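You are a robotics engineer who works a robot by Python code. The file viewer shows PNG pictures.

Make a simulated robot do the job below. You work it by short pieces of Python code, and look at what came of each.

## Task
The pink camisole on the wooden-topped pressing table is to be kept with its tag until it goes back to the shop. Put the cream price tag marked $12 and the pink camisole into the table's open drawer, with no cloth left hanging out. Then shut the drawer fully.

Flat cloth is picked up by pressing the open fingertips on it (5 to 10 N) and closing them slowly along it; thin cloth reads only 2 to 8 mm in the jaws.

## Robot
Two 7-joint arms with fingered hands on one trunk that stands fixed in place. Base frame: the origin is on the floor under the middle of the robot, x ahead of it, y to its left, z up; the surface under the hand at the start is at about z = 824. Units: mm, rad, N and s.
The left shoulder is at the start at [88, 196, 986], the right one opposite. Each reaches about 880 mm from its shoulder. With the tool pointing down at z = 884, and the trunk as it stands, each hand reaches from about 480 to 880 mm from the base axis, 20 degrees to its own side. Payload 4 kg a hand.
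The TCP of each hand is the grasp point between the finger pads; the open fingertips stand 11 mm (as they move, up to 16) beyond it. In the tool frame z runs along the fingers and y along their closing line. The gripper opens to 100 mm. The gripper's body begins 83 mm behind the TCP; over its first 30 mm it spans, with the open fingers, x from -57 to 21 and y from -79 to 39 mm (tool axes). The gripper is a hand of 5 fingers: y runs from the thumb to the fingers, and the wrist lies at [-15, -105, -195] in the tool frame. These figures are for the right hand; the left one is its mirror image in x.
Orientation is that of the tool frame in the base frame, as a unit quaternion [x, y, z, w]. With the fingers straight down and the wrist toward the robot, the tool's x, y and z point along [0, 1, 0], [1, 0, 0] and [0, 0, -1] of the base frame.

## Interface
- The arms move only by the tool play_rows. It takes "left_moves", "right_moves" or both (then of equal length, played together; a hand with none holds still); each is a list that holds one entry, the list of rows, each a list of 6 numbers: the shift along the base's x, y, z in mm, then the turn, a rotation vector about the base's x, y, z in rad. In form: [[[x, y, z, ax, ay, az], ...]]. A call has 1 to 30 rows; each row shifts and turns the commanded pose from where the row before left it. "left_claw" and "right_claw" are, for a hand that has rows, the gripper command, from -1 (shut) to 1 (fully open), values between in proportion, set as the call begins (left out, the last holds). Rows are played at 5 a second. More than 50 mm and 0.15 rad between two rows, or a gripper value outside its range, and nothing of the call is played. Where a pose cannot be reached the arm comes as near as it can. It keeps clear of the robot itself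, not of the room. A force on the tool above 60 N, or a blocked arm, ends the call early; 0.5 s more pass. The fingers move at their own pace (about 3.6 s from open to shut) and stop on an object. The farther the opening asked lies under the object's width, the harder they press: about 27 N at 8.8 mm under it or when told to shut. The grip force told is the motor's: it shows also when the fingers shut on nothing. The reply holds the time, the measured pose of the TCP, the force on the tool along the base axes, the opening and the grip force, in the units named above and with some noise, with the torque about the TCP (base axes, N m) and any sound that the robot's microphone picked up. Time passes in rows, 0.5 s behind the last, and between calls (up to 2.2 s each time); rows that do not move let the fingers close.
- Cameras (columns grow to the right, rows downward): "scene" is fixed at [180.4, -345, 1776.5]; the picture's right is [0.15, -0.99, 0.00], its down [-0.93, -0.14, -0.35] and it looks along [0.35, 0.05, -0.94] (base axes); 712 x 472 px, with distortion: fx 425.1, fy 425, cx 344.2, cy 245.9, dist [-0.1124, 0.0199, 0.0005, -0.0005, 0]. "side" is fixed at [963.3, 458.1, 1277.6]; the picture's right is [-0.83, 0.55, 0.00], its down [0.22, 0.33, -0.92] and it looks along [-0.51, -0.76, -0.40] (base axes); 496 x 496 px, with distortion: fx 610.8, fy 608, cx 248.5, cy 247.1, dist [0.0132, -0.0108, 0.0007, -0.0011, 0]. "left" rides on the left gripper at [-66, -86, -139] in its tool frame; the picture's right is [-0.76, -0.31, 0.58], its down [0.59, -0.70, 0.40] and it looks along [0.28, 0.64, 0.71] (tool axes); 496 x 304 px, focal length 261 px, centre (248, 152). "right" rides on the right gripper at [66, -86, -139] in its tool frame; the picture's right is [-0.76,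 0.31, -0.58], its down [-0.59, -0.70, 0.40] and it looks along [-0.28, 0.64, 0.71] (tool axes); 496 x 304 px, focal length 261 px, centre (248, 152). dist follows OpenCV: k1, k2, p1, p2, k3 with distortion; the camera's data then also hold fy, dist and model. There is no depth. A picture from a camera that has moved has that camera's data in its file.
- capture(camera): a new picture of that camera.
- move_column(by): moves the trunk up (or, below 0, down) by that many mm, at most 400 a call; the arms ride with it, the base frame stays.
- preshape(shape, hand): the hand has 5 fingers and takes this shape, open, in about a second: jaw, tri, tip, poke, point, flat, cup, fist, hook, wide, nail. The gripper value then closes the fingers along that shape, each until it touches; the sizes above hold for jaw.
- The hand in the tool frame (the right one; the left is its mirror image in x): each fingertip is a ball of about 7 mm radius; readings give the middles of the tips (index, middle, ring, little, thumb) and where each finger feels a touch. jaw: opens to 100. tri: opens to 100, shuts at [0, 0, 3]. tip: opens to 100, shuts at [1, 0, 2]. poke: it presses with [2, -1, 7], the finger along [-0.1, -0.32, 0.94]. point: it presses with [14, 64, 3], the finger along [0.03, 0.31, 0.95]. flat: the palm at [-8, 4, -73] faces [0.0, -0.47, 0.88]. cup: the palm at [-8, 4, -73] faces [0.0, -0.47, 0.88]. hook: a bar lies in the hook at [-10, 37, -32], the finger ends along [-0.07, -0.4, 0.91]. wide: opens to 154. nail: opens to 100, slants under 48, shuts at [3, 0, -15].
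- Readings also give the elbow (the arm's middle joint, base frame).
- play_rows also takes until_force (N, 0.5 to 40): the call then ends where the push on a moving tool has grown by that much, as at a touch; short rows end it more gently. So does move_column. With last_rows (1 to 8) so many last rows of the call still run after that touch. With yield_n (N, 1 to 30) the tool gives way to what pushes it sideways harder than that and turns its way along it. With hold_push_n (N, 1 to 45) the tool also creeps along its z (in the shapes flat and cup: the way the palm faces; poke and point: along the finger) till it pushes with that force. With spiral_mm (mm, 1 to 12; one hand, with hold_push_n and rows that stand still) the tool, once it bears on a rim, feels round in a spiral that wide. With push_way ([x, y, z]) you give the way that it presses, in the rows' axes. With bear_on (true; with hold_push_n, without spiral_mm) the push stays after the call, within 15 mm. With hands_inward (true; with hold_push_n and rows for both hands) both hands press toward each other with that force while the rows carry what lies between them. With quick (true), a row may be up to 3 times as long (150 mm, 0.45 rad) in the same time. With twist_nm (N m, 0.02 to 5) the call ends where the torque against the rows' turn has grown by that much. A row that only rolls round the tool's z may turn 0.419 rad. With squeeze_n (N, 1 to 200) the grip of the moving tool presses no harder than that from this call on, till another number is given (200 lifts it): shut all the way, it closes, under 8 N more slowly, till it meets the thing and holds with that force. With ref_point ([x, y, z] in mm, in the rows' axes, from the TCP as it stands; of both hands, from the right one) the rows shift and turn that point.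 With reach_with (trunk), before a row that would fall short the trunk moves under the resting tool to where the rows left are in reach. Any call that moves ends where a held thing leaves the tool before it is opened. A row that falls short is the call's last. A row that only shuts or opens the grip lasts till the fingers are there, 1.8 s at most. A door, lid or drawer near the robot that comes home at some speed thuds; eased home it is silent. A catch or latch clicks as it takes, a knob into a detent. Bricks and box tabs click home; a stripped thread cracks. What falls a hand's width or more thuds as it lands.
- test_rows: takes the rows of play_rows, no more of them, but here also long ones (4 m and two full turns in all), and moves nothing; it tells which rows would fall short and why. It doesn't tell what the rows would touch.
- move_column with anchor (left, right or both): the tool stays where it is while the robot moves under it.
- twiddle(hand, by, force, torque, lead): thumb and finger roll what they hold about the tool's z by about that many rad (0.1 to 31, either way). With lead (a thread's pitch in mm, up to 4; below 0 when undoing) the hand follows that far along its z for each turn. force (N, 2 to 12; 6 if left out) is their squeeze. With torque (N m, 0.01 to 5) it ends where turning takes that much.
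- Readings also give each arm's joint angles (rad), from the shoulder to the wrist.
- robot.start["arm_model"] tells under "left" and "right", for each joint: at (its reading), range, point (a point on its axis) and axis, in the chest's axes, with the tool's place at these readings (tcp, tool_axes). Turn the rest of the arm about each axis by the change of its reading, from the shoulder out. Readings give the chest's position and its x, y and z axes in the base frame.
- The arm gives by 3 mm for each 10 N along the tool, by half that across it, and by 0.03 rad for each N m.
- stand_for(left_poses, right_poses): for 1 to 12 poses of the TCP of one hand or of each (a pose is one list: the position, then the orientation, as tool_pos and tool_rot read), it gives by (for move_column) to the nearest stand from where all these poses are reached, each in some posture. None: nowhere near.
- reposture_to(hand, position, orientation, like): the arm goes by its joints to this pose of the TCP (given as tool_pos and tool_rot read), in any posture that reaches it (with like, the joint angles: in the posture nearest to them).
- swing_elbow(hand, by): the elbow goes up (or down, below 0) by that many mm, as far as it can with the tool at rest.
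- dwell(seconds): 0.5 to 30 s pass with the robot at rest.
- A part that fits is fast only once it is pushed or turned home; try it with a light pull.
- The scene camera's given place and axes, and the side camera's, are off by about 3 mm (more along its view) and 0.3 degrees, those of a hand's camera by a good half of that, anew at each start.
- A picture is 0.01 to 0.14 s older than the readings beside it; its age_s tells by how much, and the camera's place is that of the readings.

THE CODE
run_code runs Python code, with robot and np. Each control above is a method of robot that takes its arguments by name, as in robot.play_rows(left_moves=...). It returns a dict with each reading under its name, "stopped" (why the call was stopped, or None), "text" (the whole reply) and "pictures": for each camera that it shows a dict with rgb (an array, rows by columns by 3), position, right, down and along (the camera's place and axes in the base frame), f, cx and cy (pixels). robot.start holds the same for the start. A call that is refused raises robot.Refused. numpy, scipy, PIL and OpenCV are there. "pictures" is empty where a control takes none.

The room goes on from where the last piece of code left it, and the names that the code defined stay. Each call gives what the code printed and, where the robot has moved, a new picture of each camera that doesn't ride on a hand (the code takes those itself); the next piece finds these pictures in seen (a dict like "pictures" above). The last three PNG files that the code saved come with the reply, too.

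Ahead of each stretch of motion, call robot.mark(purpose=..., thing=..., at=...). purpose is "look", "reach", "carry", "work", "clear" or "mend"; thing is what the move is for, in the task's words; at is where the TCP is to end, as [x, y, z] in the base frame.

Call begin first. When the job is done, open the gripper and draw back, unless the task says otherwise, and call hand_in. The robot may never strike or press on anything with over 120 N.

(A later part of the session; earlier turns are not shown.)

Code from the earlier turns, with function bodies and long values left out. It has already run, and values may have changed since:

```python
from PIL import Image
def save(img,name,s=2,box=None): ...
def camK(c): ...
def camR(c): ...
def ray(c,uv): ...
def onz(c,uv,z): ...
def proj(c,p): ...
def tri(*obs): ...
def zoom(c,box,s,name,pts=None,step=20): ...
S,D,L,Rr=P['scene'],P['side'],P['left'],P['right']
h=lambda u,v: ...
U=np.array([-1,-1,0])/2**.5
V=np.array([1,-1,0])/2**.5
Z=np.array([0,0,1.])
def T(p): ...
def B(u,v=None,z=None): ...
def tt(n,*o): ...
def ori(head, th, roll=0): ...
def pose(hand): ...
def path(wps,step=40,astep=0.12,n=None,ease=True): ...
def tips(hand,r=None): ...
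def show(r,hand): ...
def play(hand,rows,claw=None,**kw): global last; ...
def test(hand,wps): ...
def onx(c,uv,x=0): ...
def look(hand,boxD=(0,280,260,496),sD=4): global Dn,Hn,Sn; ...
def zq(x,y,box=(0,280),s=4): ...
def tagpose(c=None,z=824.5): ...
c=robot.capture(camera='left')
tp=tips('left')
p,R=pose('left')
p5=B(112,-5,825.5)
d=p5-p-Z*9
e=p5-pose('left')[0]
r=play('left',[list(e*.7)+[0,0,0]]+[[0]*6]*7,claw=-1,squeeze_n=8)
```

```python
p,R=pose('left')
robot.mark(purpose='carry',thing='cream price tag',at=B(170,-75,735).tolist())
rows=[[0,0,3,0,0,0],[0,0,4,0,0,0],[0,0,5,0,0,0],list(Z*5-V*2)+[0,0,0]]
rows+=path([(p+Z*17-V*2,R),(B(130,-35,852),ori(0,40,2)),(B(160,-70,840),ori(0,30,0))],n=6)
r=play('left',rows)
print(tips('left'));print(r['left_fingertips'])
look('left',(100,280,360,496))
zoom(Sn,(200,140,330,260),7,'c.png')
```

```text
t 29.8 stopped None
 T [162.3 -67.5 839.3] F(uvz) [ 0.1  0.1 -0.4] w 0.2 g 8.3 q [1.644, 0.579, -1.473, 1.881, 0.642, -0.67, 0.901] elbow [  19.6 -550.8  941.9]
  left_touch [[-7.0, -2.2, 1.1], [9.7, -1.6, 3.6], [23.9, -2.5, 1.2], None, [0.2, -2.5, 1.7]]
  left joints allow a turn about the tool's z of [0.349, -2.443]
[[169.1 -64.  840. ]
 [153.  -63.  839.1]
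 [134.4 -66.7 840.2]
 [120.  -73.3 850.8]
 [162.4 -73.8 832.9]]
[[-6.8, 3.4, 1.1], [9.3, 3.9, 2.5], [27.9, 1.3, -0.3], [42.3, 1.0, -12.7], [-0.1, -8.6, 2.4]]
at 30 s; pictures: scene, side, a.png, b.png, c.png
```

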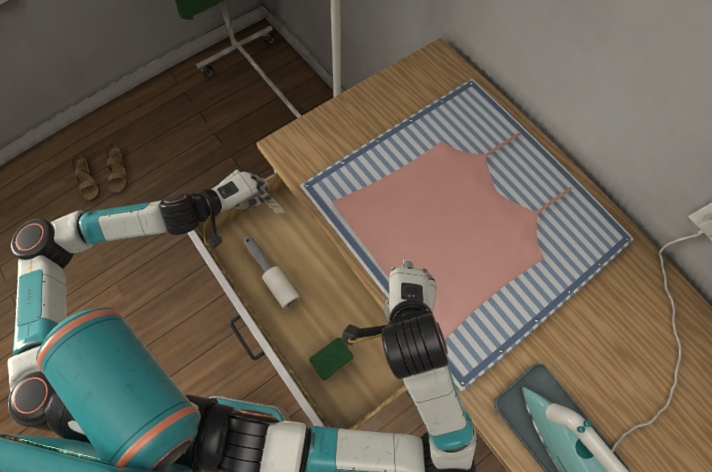

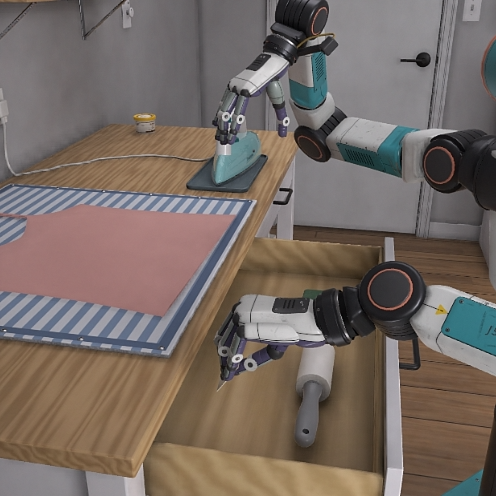

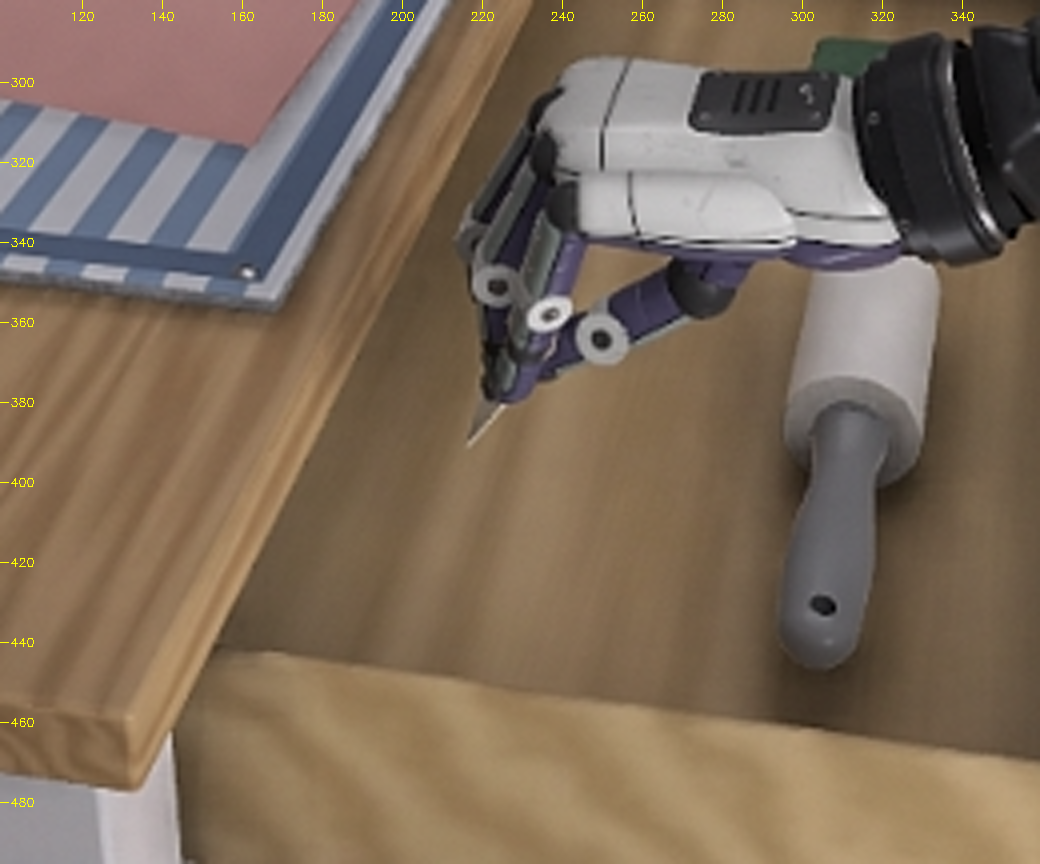

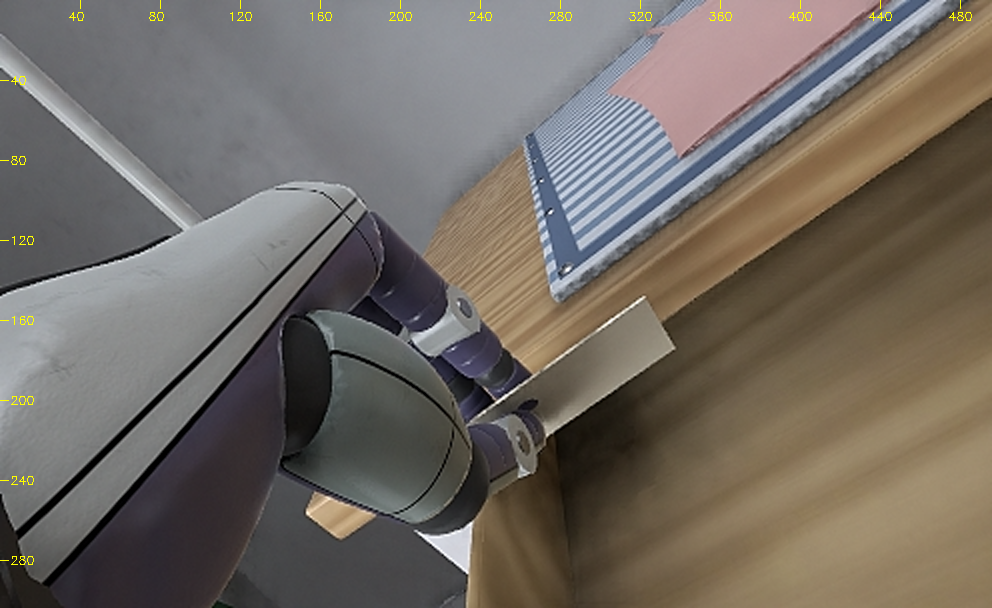

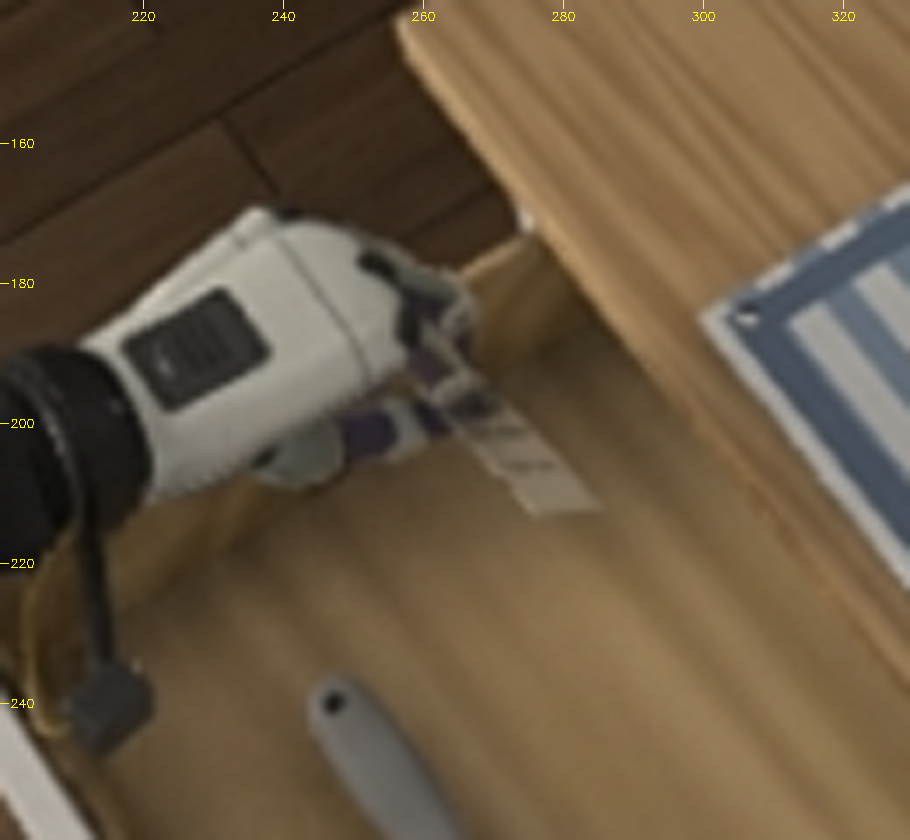

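```python
cpt,e=tri((Hn,h(676,348)),(Sn,zq(602,510,(200,140),7)));print(T(cpt),e)
p,R=pose('left');ct=R.inv().apply(cpt-p);print('corner in tool',ct)
# floor: left wall / floor line seen from here
for z in (696,700,704): print(z,T(onz(Hn,h(572,600),z)),T(onz(L,(328.5,288),z)))
R6=ori(0,20,-6)
low=R6.apply(ct)[2];print(low)
assert -55<low<-20
p6=B(168,-58,703-low)
robot.mark(purpose='carry',thing='cream price tag',at=p6.tolist())
r=play('left',path([(p,R),(p6,R6)],n=7))
robot.mark(purpose='clear',thing='cream price tag',at=p6.tolist())
r=play('left',[[0]*6],claw=-0.1,squeeze_n=200)
print(tips('left'))
look('left',(100,280,360,496))
zoom(Sn,(200,140,330,260),7,'c.png')
```

```text
[212.9 -48.9 809.3] [0.6, 0.6]
corner in tool [-50.8   0.8  35.1]
696 [ 85.1 -21.2 696. ] [  85.2 -246.7  696. ]
700 [ 87.7 -24.6 700. ] [  86.5 -246.3  700. ]
704 [ 90.3 -28.1 704. ] [  87.9 -245.8  704. ]
-27.244133805562484
t 31.5 stopped None
 T [164.5 -59.  730.5] F(uvz) [-0.3 -0.7  1. ] w 0.2 g 7.7 q [1.578, 0.492, -1.595, 1.684, 0.792, -0.567, 0.81] elbow [  33.  -521.   915.5]
  left_touch [[-5.9, -0.8, 1.9], [10.2, -3.3, 3.9], [22.6, -4.3, -0.3], None, [0.4, -3.4, 2.1]]
  left joints allow a turn about the tool's z of [0.175, -2.967]
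t 33.3 stopped None
 T [164.3 -59.1 730.9] F(uvz) [ 0.5 -0.4  0.9] w 44.1 g 0.0 q [1.578, 0.492, -1.595, 1.686, 0.792, -0.567, 0.812] elbow [  32.3 -522.9  916.5]
  left_mean force [-0.01, -0.04, 0.12]
  right_mean force [0.21, 0.08, 0.05]
  left joints allow a turn about the tool's z of [0.175, -2.967]
[[168.6 -30.8 737.4]
 [153.  -30.5 736.3]
 [136.4 -30.  738.5]
 [120.  -34.1 747.8]
 [165.7 -87.3 718.3]]
at 33 s; pictures: scene, side, a.png, b.png, c.png
```

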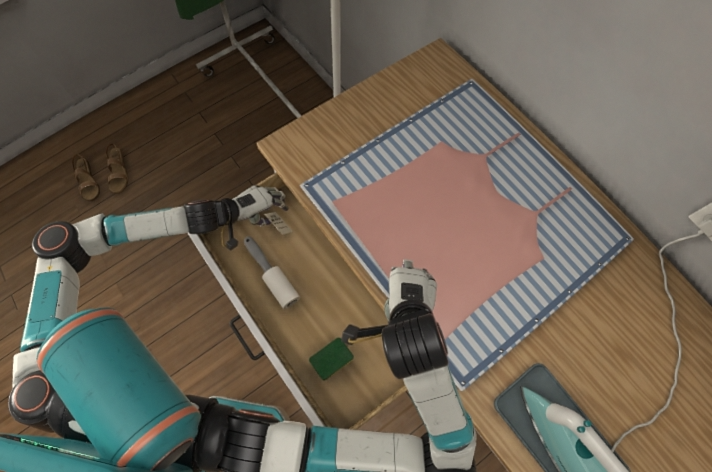

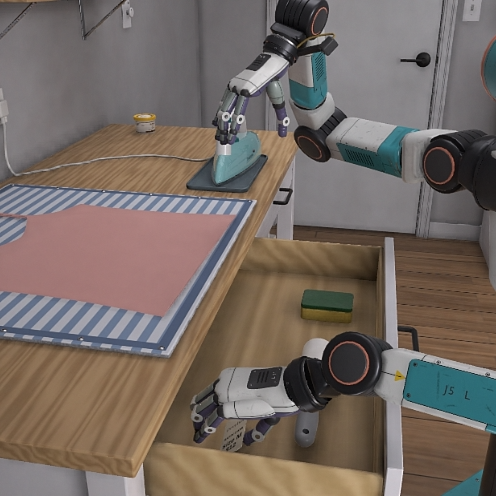

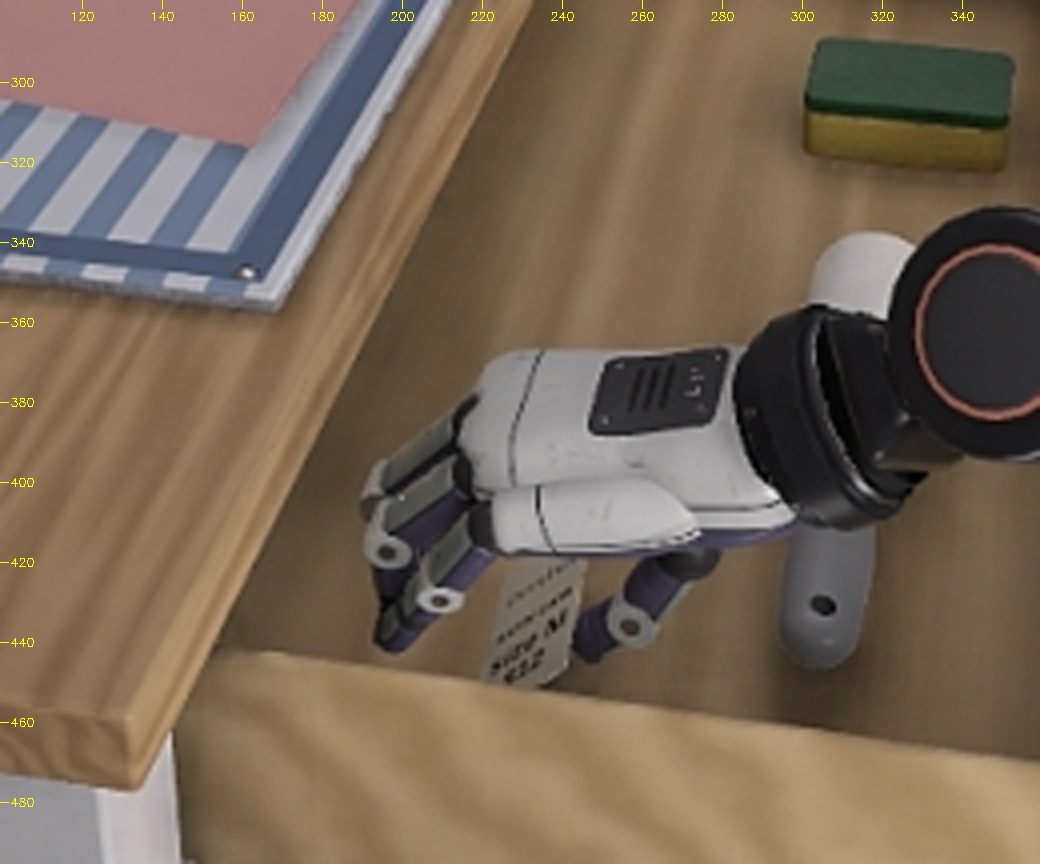

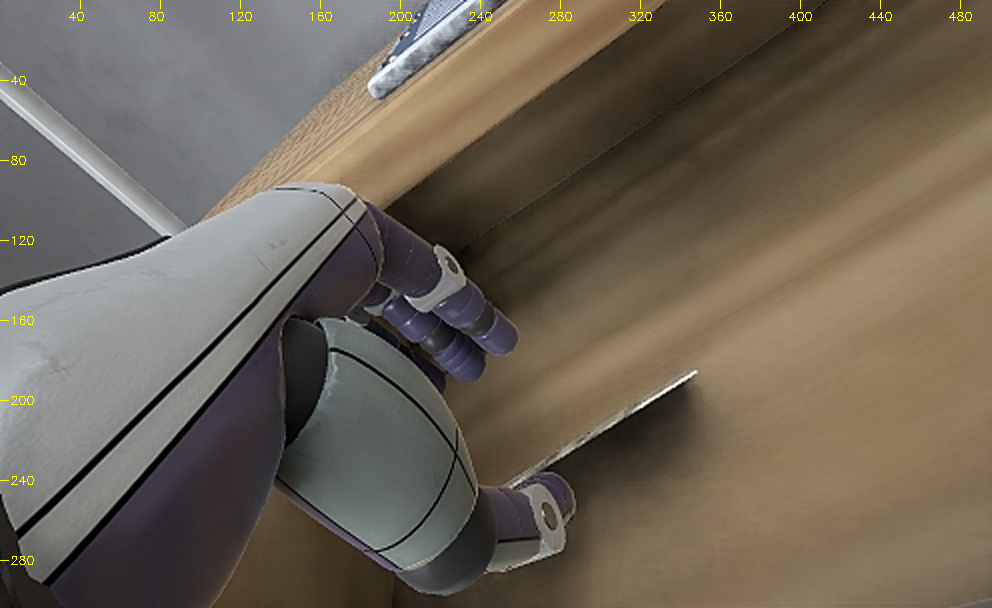

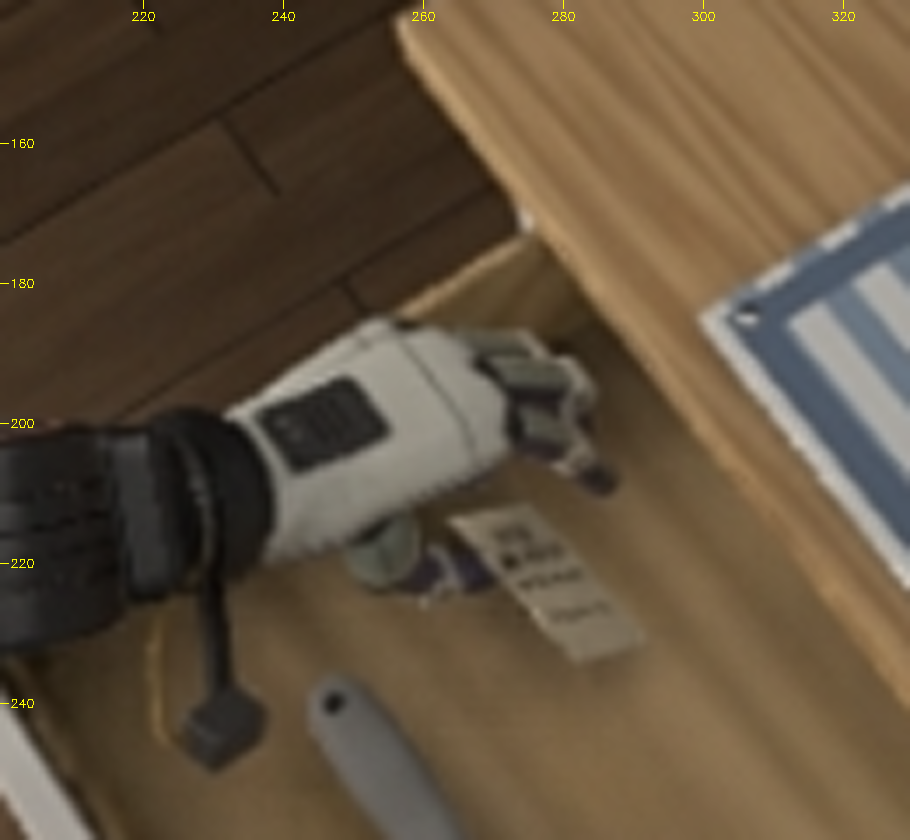

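```python
p,R=pose('left')
for hd,th,u in [(-35,35,260),(-30,30,280),(-45,35,290)]:
    wl=[(p,R),(p-V*20,R),(B(150,-110,860),R),(B(80,-330,900),ori(-10,25)),(B(u-10,-325,850),ori(hd,th)),(B(u,-305,755),ori(hd,th)),(B(u,-150,755),ori(hd,th)),(B(u,10,755),ori(hd,th+10))]
    print(hd,th,u);test('left',wl)
def pl_(p,R): return list(p)+list(R.as_quat())
for name,q in [('grasp',(B(485,280,840),ori(0,0))),('lift',(B(485,200,1200),ori(0,20))),('overL',(B(250,-100,1190),ori(30,25))),('landL',(B(230,-100,1020),ori(30,20))),('endR',(B(500,-80,745),ori(30,0))),('endR0',(B(500,-80,745),ori(0,0))),('overR',(B(600,-90,1190),ori(0,40))),('landR',(B(600,-90,1020),ori(0,30))),('endL',(B(300,-70,745),ori(20,10)))]:
    print(name,robot.stand_for(right_poses=[pl_(*q)])['text'])
```

```text
-35 35 260
every row is in reach
left fingertips at the last pose, as now bent (base frame): [[611.0, -232.0, 772.0], [627.0, -229.0, 771.0], [643.0, -224.0, 774.0], [656.0, -214.0, 784.0], [609.0, -188.0, 729.0]]
-30 30 280
left hand would fall short: row 4, 5 (row 4: joint 4 at its end (1 is at the shoulder); short by 37.0 mm and 0.07 rad; another posture of the arm reaches the last pose; with reach_with the robot looks for a place from which the rows are in reach)
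left fingertips at the last pose, as now bent (base frame): [[599.0, -248.0, 769.0], [615.0, -243.0, 769.0], [630.0, -237.0, 772.0], [643.0, -227.0, 782.0], [592.0, -201.0, 731.0]]
-45 35 290
every row is in reach
left fingertips at the last pose, as now bent (base frame): [[585.0, -253.0, 772.0], [602.0, -252.0, 771.0], [618.0, -250.0, 774.0], [633.0, -242.0, 783.0], [591.0, -209.0, 729.0]]
grasp by: -100.0
lift by: 100.0
overL by: 0.0
landL by: 0.0
endR by: 100.0
endR0 by: 100.0
overR by: 0.0
landR by: 400.0
endL by: 0.0
at 33 s; pictures: scene, side
```

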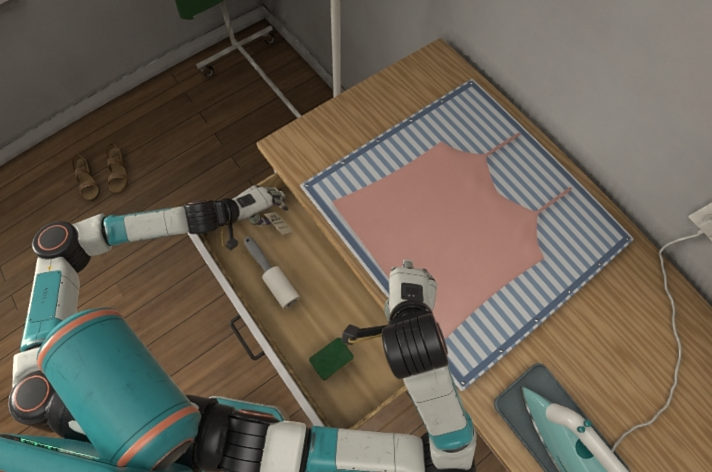

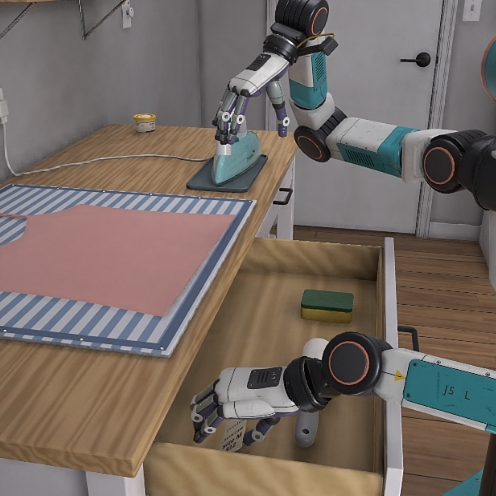

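```python
p,R=pose('left')
park=(B(170,-345,865),ori(-28,30))
robot.mark(purpose='clear',thing='cream price tag',at=park[0].tolist())
rows=[list(-V*8)+[0,0,0],list(-V*12+Z*3)+[0,0,0]]
rows+=path([(p-V*20+Z*3,R),(B(165,-110,815),ori(0,20,-3)),(B(165,-220,865),ori(-12,24)),park])
r=play('left',rows)
Rg=ori(10,0)
pg=B(486,285,838)
robot.mark(purpose='reach',thing='pink camisole',at=pg.tolist())
rows=path([pose('right'),(B(500,240,925),ori(15,0)),(pg+Z*16,Rg)])
r=play('right',rows,claw=0.6)
print(tips('right'))
look('right',(0,100,496,496),2)
zoom(Sn,(170,100,600,440),3,'c.png')
```

```text
t 36.4 stopped None
 T [ 173.  -345.5  863.1] F(uvz) [ 0.7  0.4 -0.8] w 44.1 g 0.2 q [1.688, 1.408, -1.468, 2.353, 2.197, -0.522, -0.712] elbow [  49.9 -822.7  978.9]
  left joints allow a turn about the tool's z of [3.142, -0.175]
t 39.6 stopped None
 T [485.1 283.2 855.9] F(uvz) [-0.5 -0.4  0.4] w 75.2 g 0.0 q [-0.6, 2.066, 0.627, 1.288, 1.501, -0.925, 0.822] elbow [ 728.2  -57.2 1087.4]
  right joints allow a turn about the tool's z of [1.396, -1.222]
[[471.2 327.7 854. ]
 [488.2 331.2 851.8]
 [503.6 335.4 855.2]
 [519.2 336.6 872.9]
 [493.6 235.7 853.4]]
at 40 s; pictures: scene, side, a.png, b.png, c.png
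```

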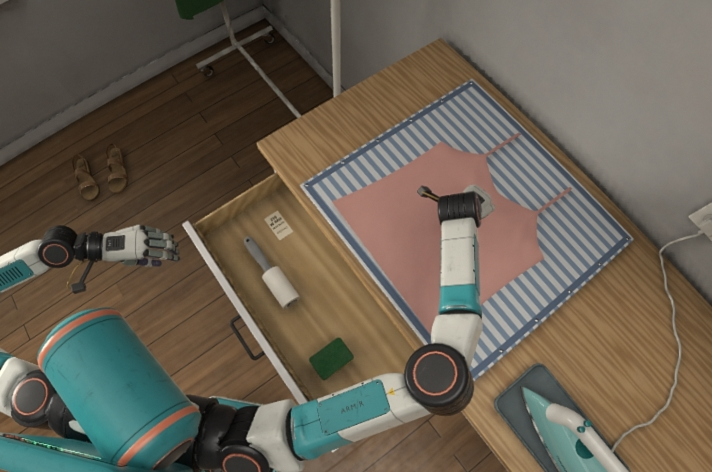

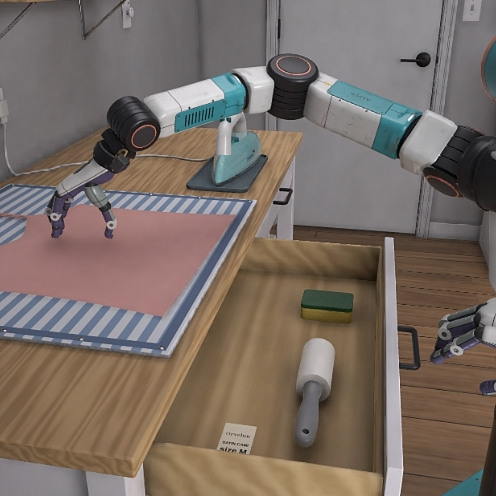

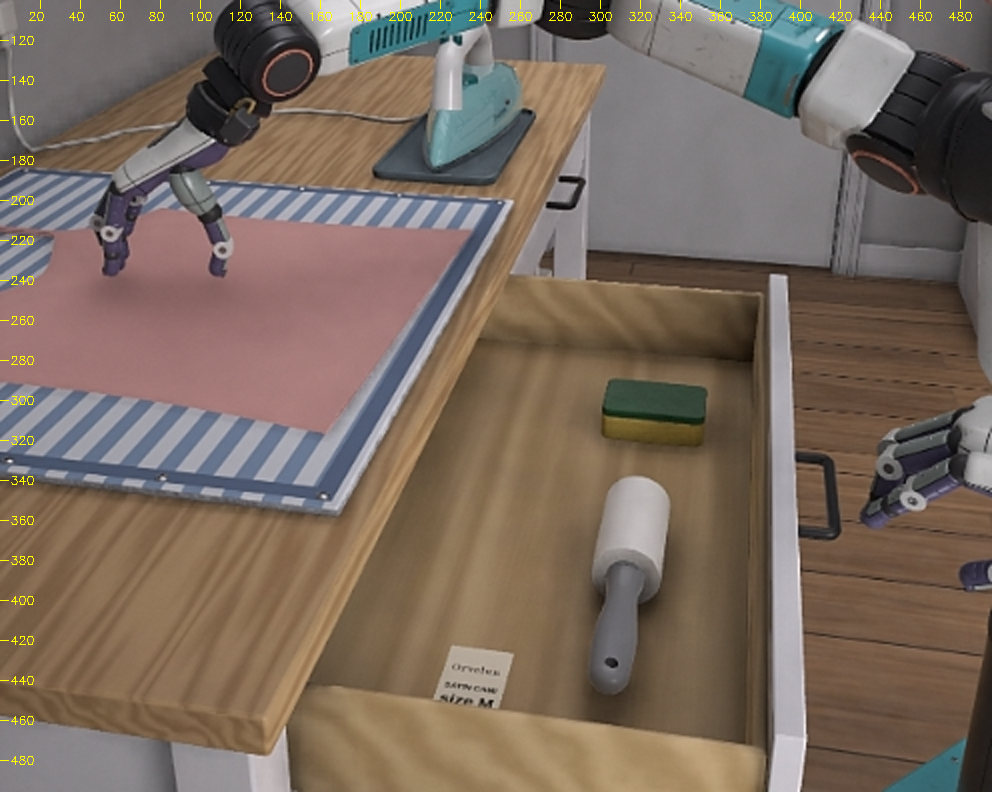

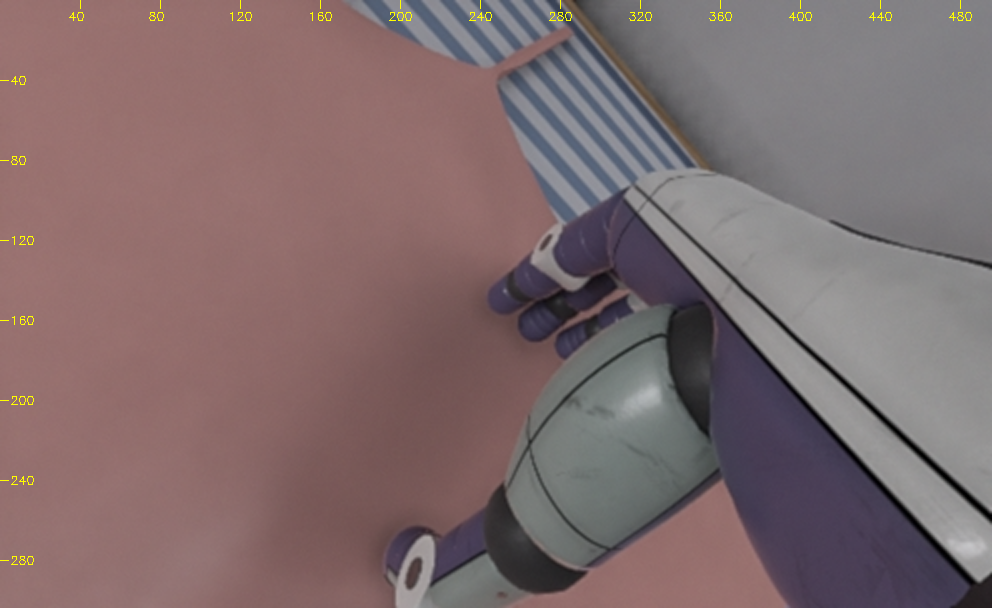

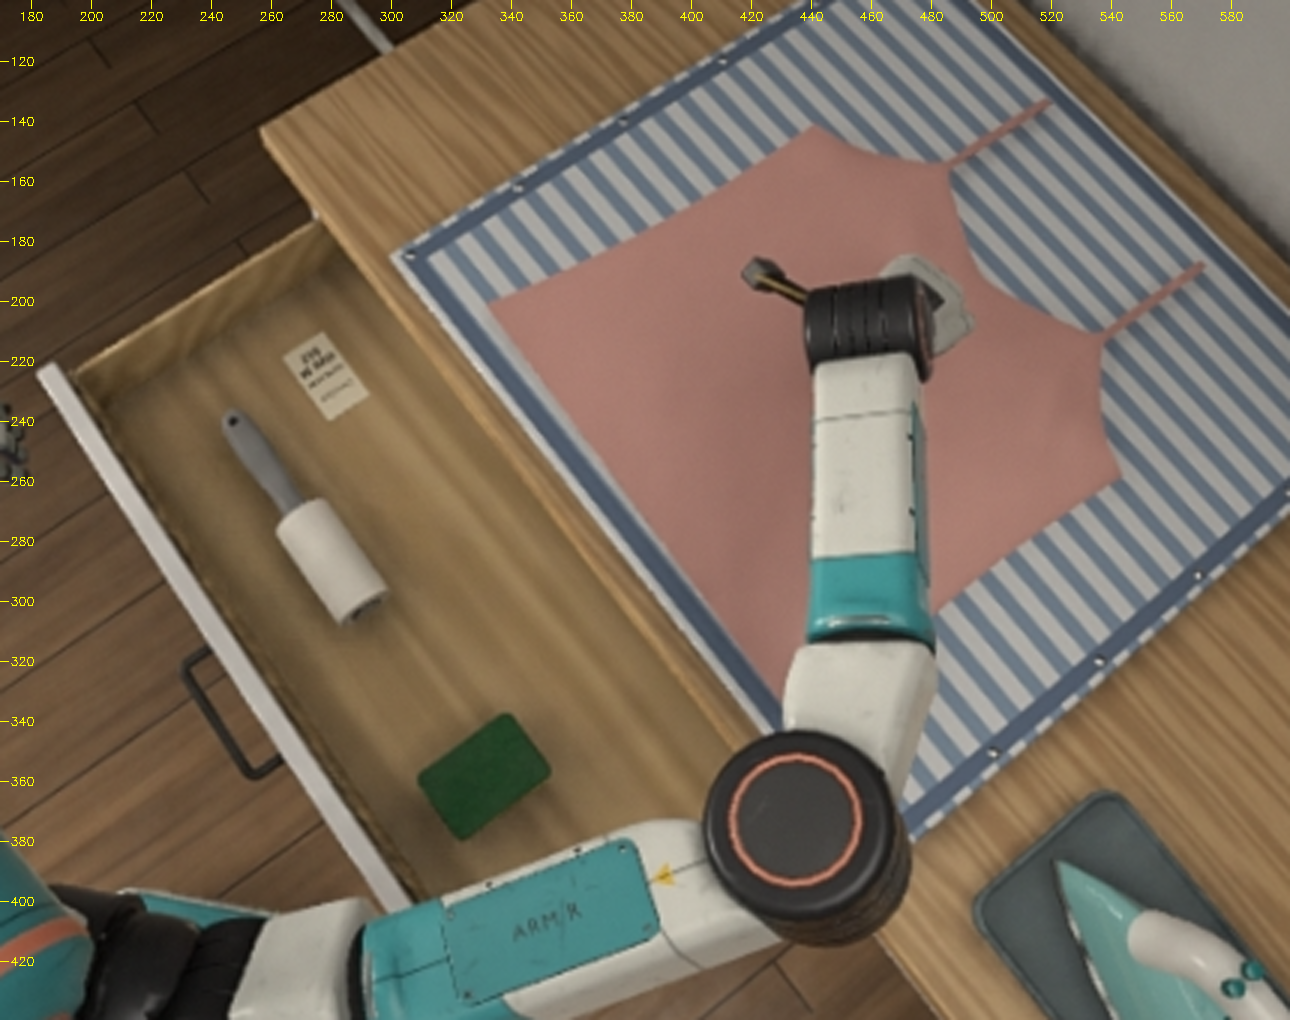

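```python
r=play('right',[[0,0,-5,0,0,0]]*2+[[0,0,-2.5,0,0,0]]*8,until_force=5)
print(tips('right'))
r=play('right',[[0]*6]*16,claw=-1,hold_push_n=7)
print(tips('right'));print(r['right_fingertips'])
look('right',(0,100,260,340),4)
zoom(Sn,(170,100,600,440),3,'c.png')
```

```text
t 41.5 stopped stopped in row 7 (right hand): the force on the tool changed by as much as was asked; the commanded pose now lies on the row's line, as far along as the tool got
 T [485.1 284.2 840.6] F(uvz) [-0.4  0.7  2. ] w 75.1 g 0.0 q [-0.623, 2.065, 0.62, 1.29, 1.494, -0.897, 0.836] elbow [ 723.2  -55.1 1084.6]
  right joints allow a turn about the tool's z of [1.396, -1.222]
  stopped in row 7 (right hand) the force on the tool changed by as much as was asked; the commanded pose now lies on the row's line, as far along as the tool got
[[471.2 328.6 838.6]
 [488.2 332.2 836.4]
 [503.6 336.4 839.8]
 [519.2 337.6 857.5]
 [493.6 236.7 838.2]]
t 48.4 stopped None
 T [485.2 283.7 841.1] F(uvz) [-0.3 -0.4  7. ] w 0.0 g 27.1 q [-0.621, 2.063, 0.618, 1.295, 1.487, -0.894, 0.841] elbow [ 723.2  -55.1 1084.6]
  left_mean force [0.12, -0.15, -0.05]
  right_mean force [0.02, 0.68, 6.87]
  right joints allow a turn about the tool's z of [1.396, -1.222]
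[[478.  283.5 840.5]
 [495.6 286.8 837. ]
 [511.9 287.4 840.2]
 [527.4 292.7 853.3]
 [486.7 270.1 839. ]]
[[7.1, 1.1, 0.6], [-10.8, 1.2, 4.1], [-26.9, -1.0, 0.8], [-43.1, 1.6, -12.3], [0.9, -13.6, 2.1]]
at 48 s; pictures: scene, side, a.png, b.png, c.png
```

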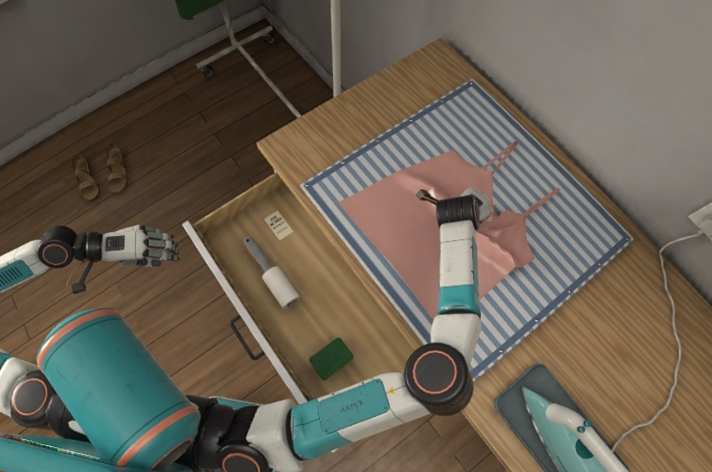

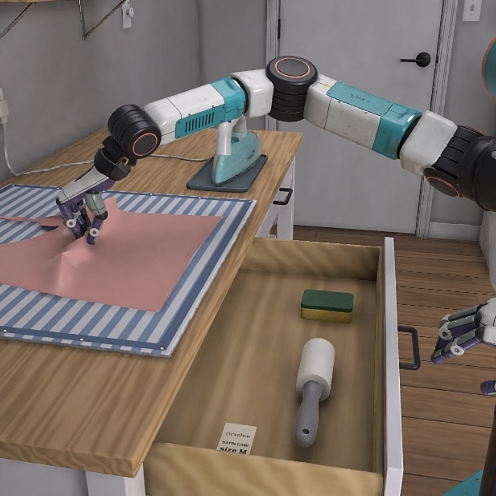

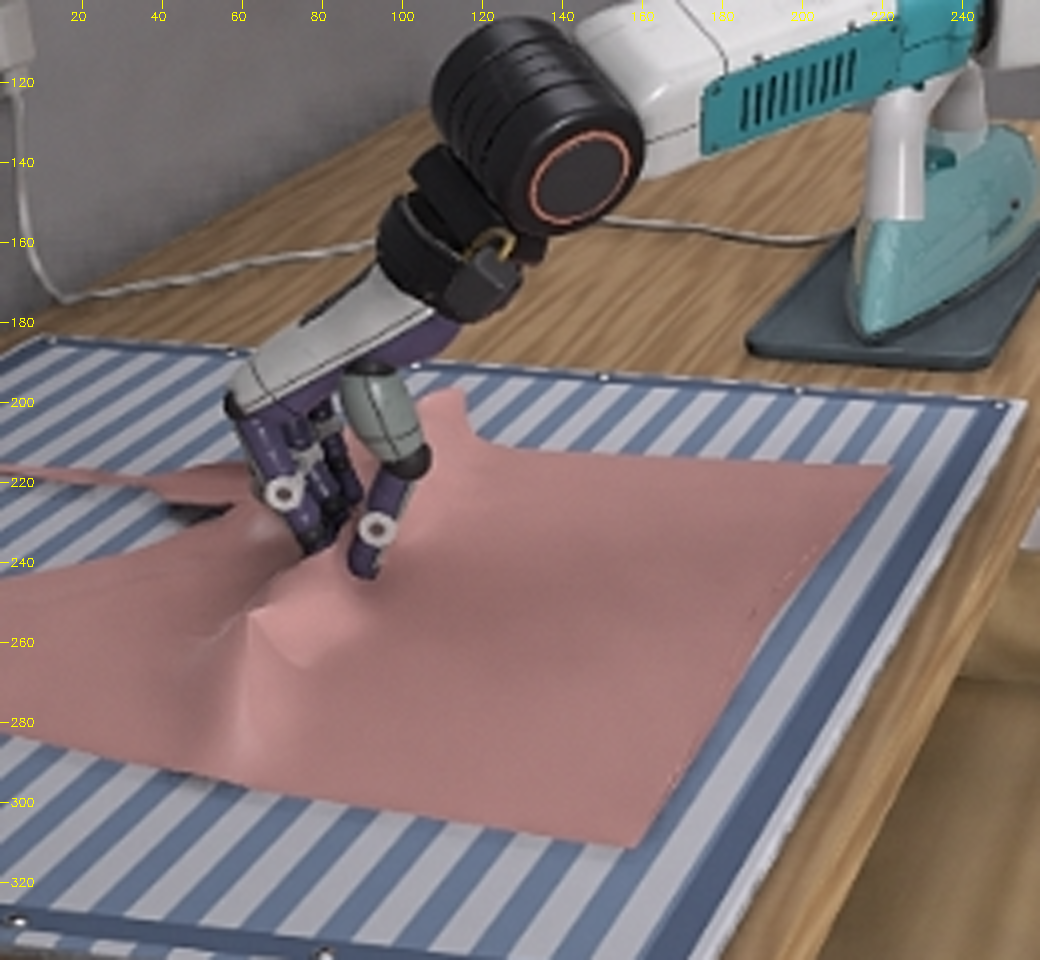

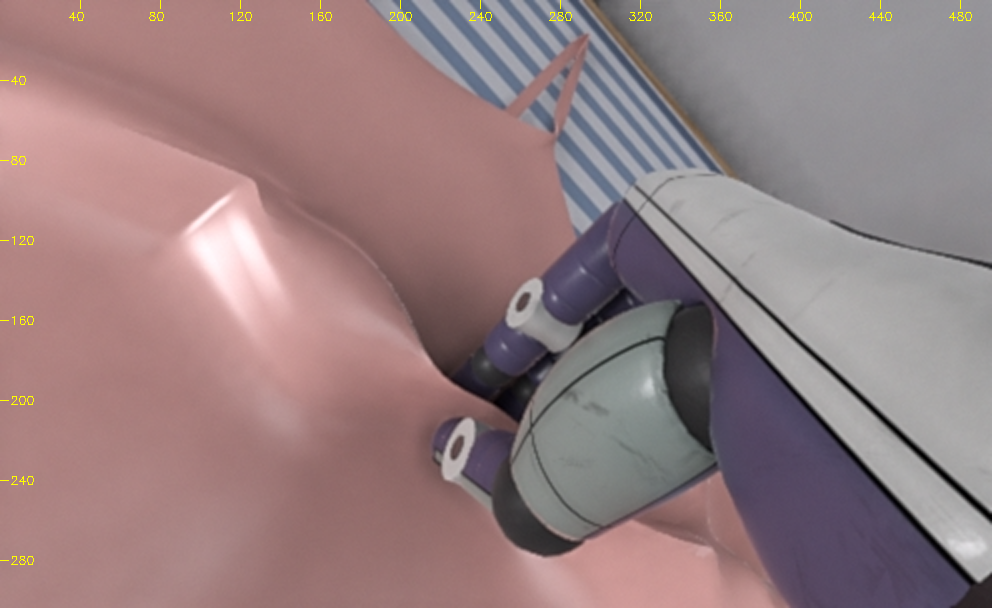

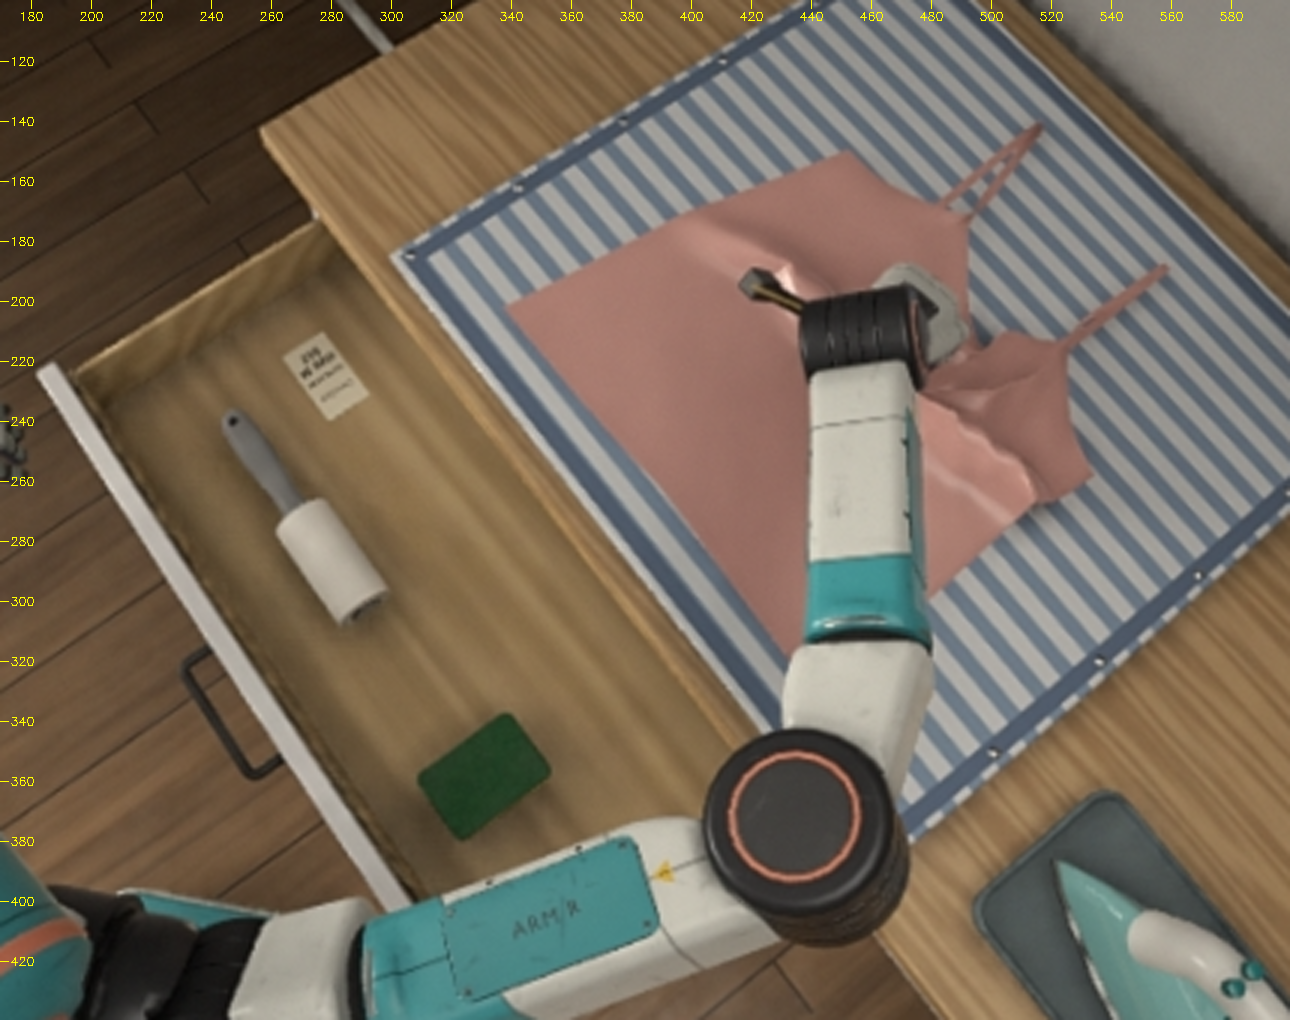

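```python
p,R=pose('right')
def t2(wl):
    rows=[np.r_[wl[i+1][0]-wl[i][0],(wl[i+1][1]*wl[i][1].inv()).as_rotvec()].tolist() for i in range(len(wl)-1)]
    print(robot.test_rows(right_moves=[rows])['text'].split('\n')[0])
for hd,th in [(10,25),(10,40),(30,30)]:
    print('b',hd,th)
    t2([(p,R),(B(485,260,1000),ori(10,10)),(B(490,150,1160),ori(hd,th)),(B(500,-100,1170),ori(hd,th)),(B(510,-100,1010),ori(hd,th)),(B(420,-90,880),ori(hd,th*.7)),(B(300,-70,750),ori(hd,10))])
    print('a',hd,th)
    t2([(p,R),(B(485,260,1000),ori(10,10)),(B(430,150,1160),ori(hd,th)),(B(280,-100,1170),ori(hd,th)),(B(260,-100,1010),ori(hd,th*.7)),(B(350,-90,880),ori(hd,th*.4)),(B(460,-60,750),ori(hd,0))])
```

```text
b 10 25
right hand would fall short: row 4, 5, 6 (row 4: joint 4 at its end (1 is at the shoulder); short by 78.0 mm and 0.0 rad; another posture of the arm reaches the last pose; with reach_with the robot looks for a place from which the rows are in reach)
a 10 25
right hand would fall short: row 3, 4, 6 (row 3: joint 2, 6 at its end (1 is at the shoulder); short by 12.0 mm and 0.0 rad; the last pose is in reach with the trunk moved by 50.0 mm; with reach_with the robot looks for a place from which the rows are in reach)
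b 10 40
right hand would fall short: row 4, 5, 6 (row 4: joint 4 at its end (1 is at the shoulder); short by 138.0 mm and 0.0 rad; another posture of the arm reaches the last pose; with reach_with the robot looks for a place from which the rows are in reach)
a 10 40
right hand would fall short: row 3, 4, 6 (row 3: joint 2, 6 at its end (1 is at the shoulder); short by 14.0 mm and 0.0 rad; the last pose is in reach with the trunk moved by 50.0 mm; with reach_with the robot looks for a place from which the rows are in reach)
b 30 30
right hand would fall short: row 4, 5, 6 (row 4: joint 4 at its end (1 is at the shoulder); short by 97.0 mm and 0.0 rad; another posture of the arm reaches the last pose; with reach_with the robot looks for a place from which the rows are in reach)
a 30 30
right hand would fall short: row 5, 6 (row 5: joint 4 at its end (1 is at the shoulder); short by 12.0 mm and 0.0 rad; the last pose is in reach with the trunk moved by 50.0 mm; with reach_with the robot looks for a place from which the rows are in reach)
at 48 s; pictures: scene, side
```

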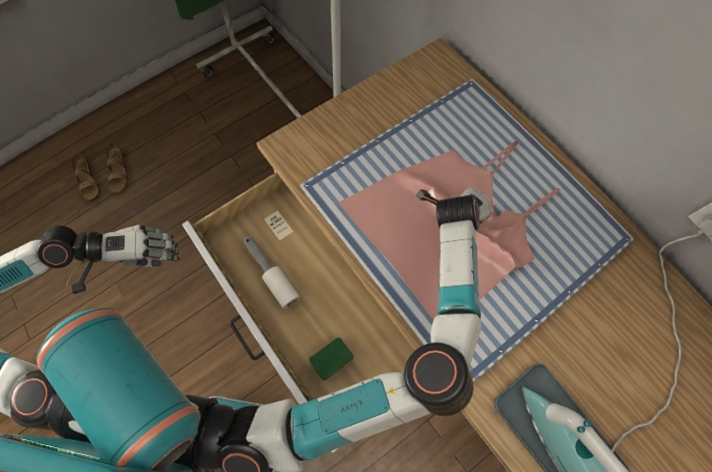

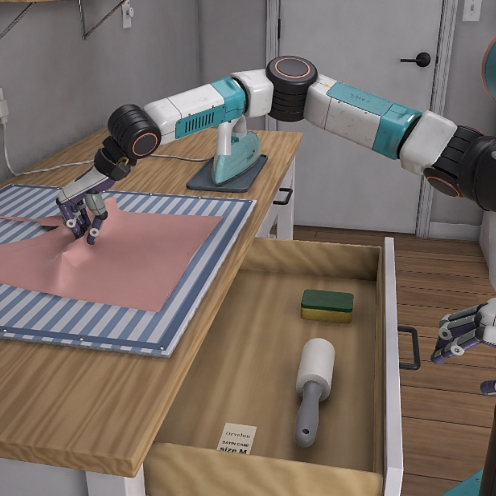

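```python
p,R=pose('right')
t2([(p,R),(B(485,260,1000),ori(15,10)),(B(420,120,1170),ori(28,28)),(B(280,-100,1170),ori(35,30)),(B(260,-100,1010),ori(40,15)),(B(350,-80,880),ori(45,5)),(B(450,-55,750),ori(50,-5))])
robot.mark(purpose='carry',thing='pink camisole',at=B(450,-60,750).tolist())
rows=path([(p,R),(B(485,280,900),ori(10,2)),(B(475,240,1040),ori(17,14)),(B(420,120,1170),ori(28,28))],step=26)
r=play('right',rows)
look('right',(0,0,496,496),2)
zoom(Sn,(170,100,600,440),3,'c.png')
```

```text
every row is in reach
t 52.5 stopped None
 T [ 421.4  120.5 1166.5] F(uvz) [-0.4  0.2  0. ] w 0.0 g 26.7 q [0.042, 2.046, 0.787, 1.773, 1.356, -1.185, 0.862] elbow [ 796.3 -118.5 1152.3]
  right joints allow a turn about the tool's z of [1.745, -2.269]
at 53 s; pictures: scene, side, a.png, b.png, c.png
```

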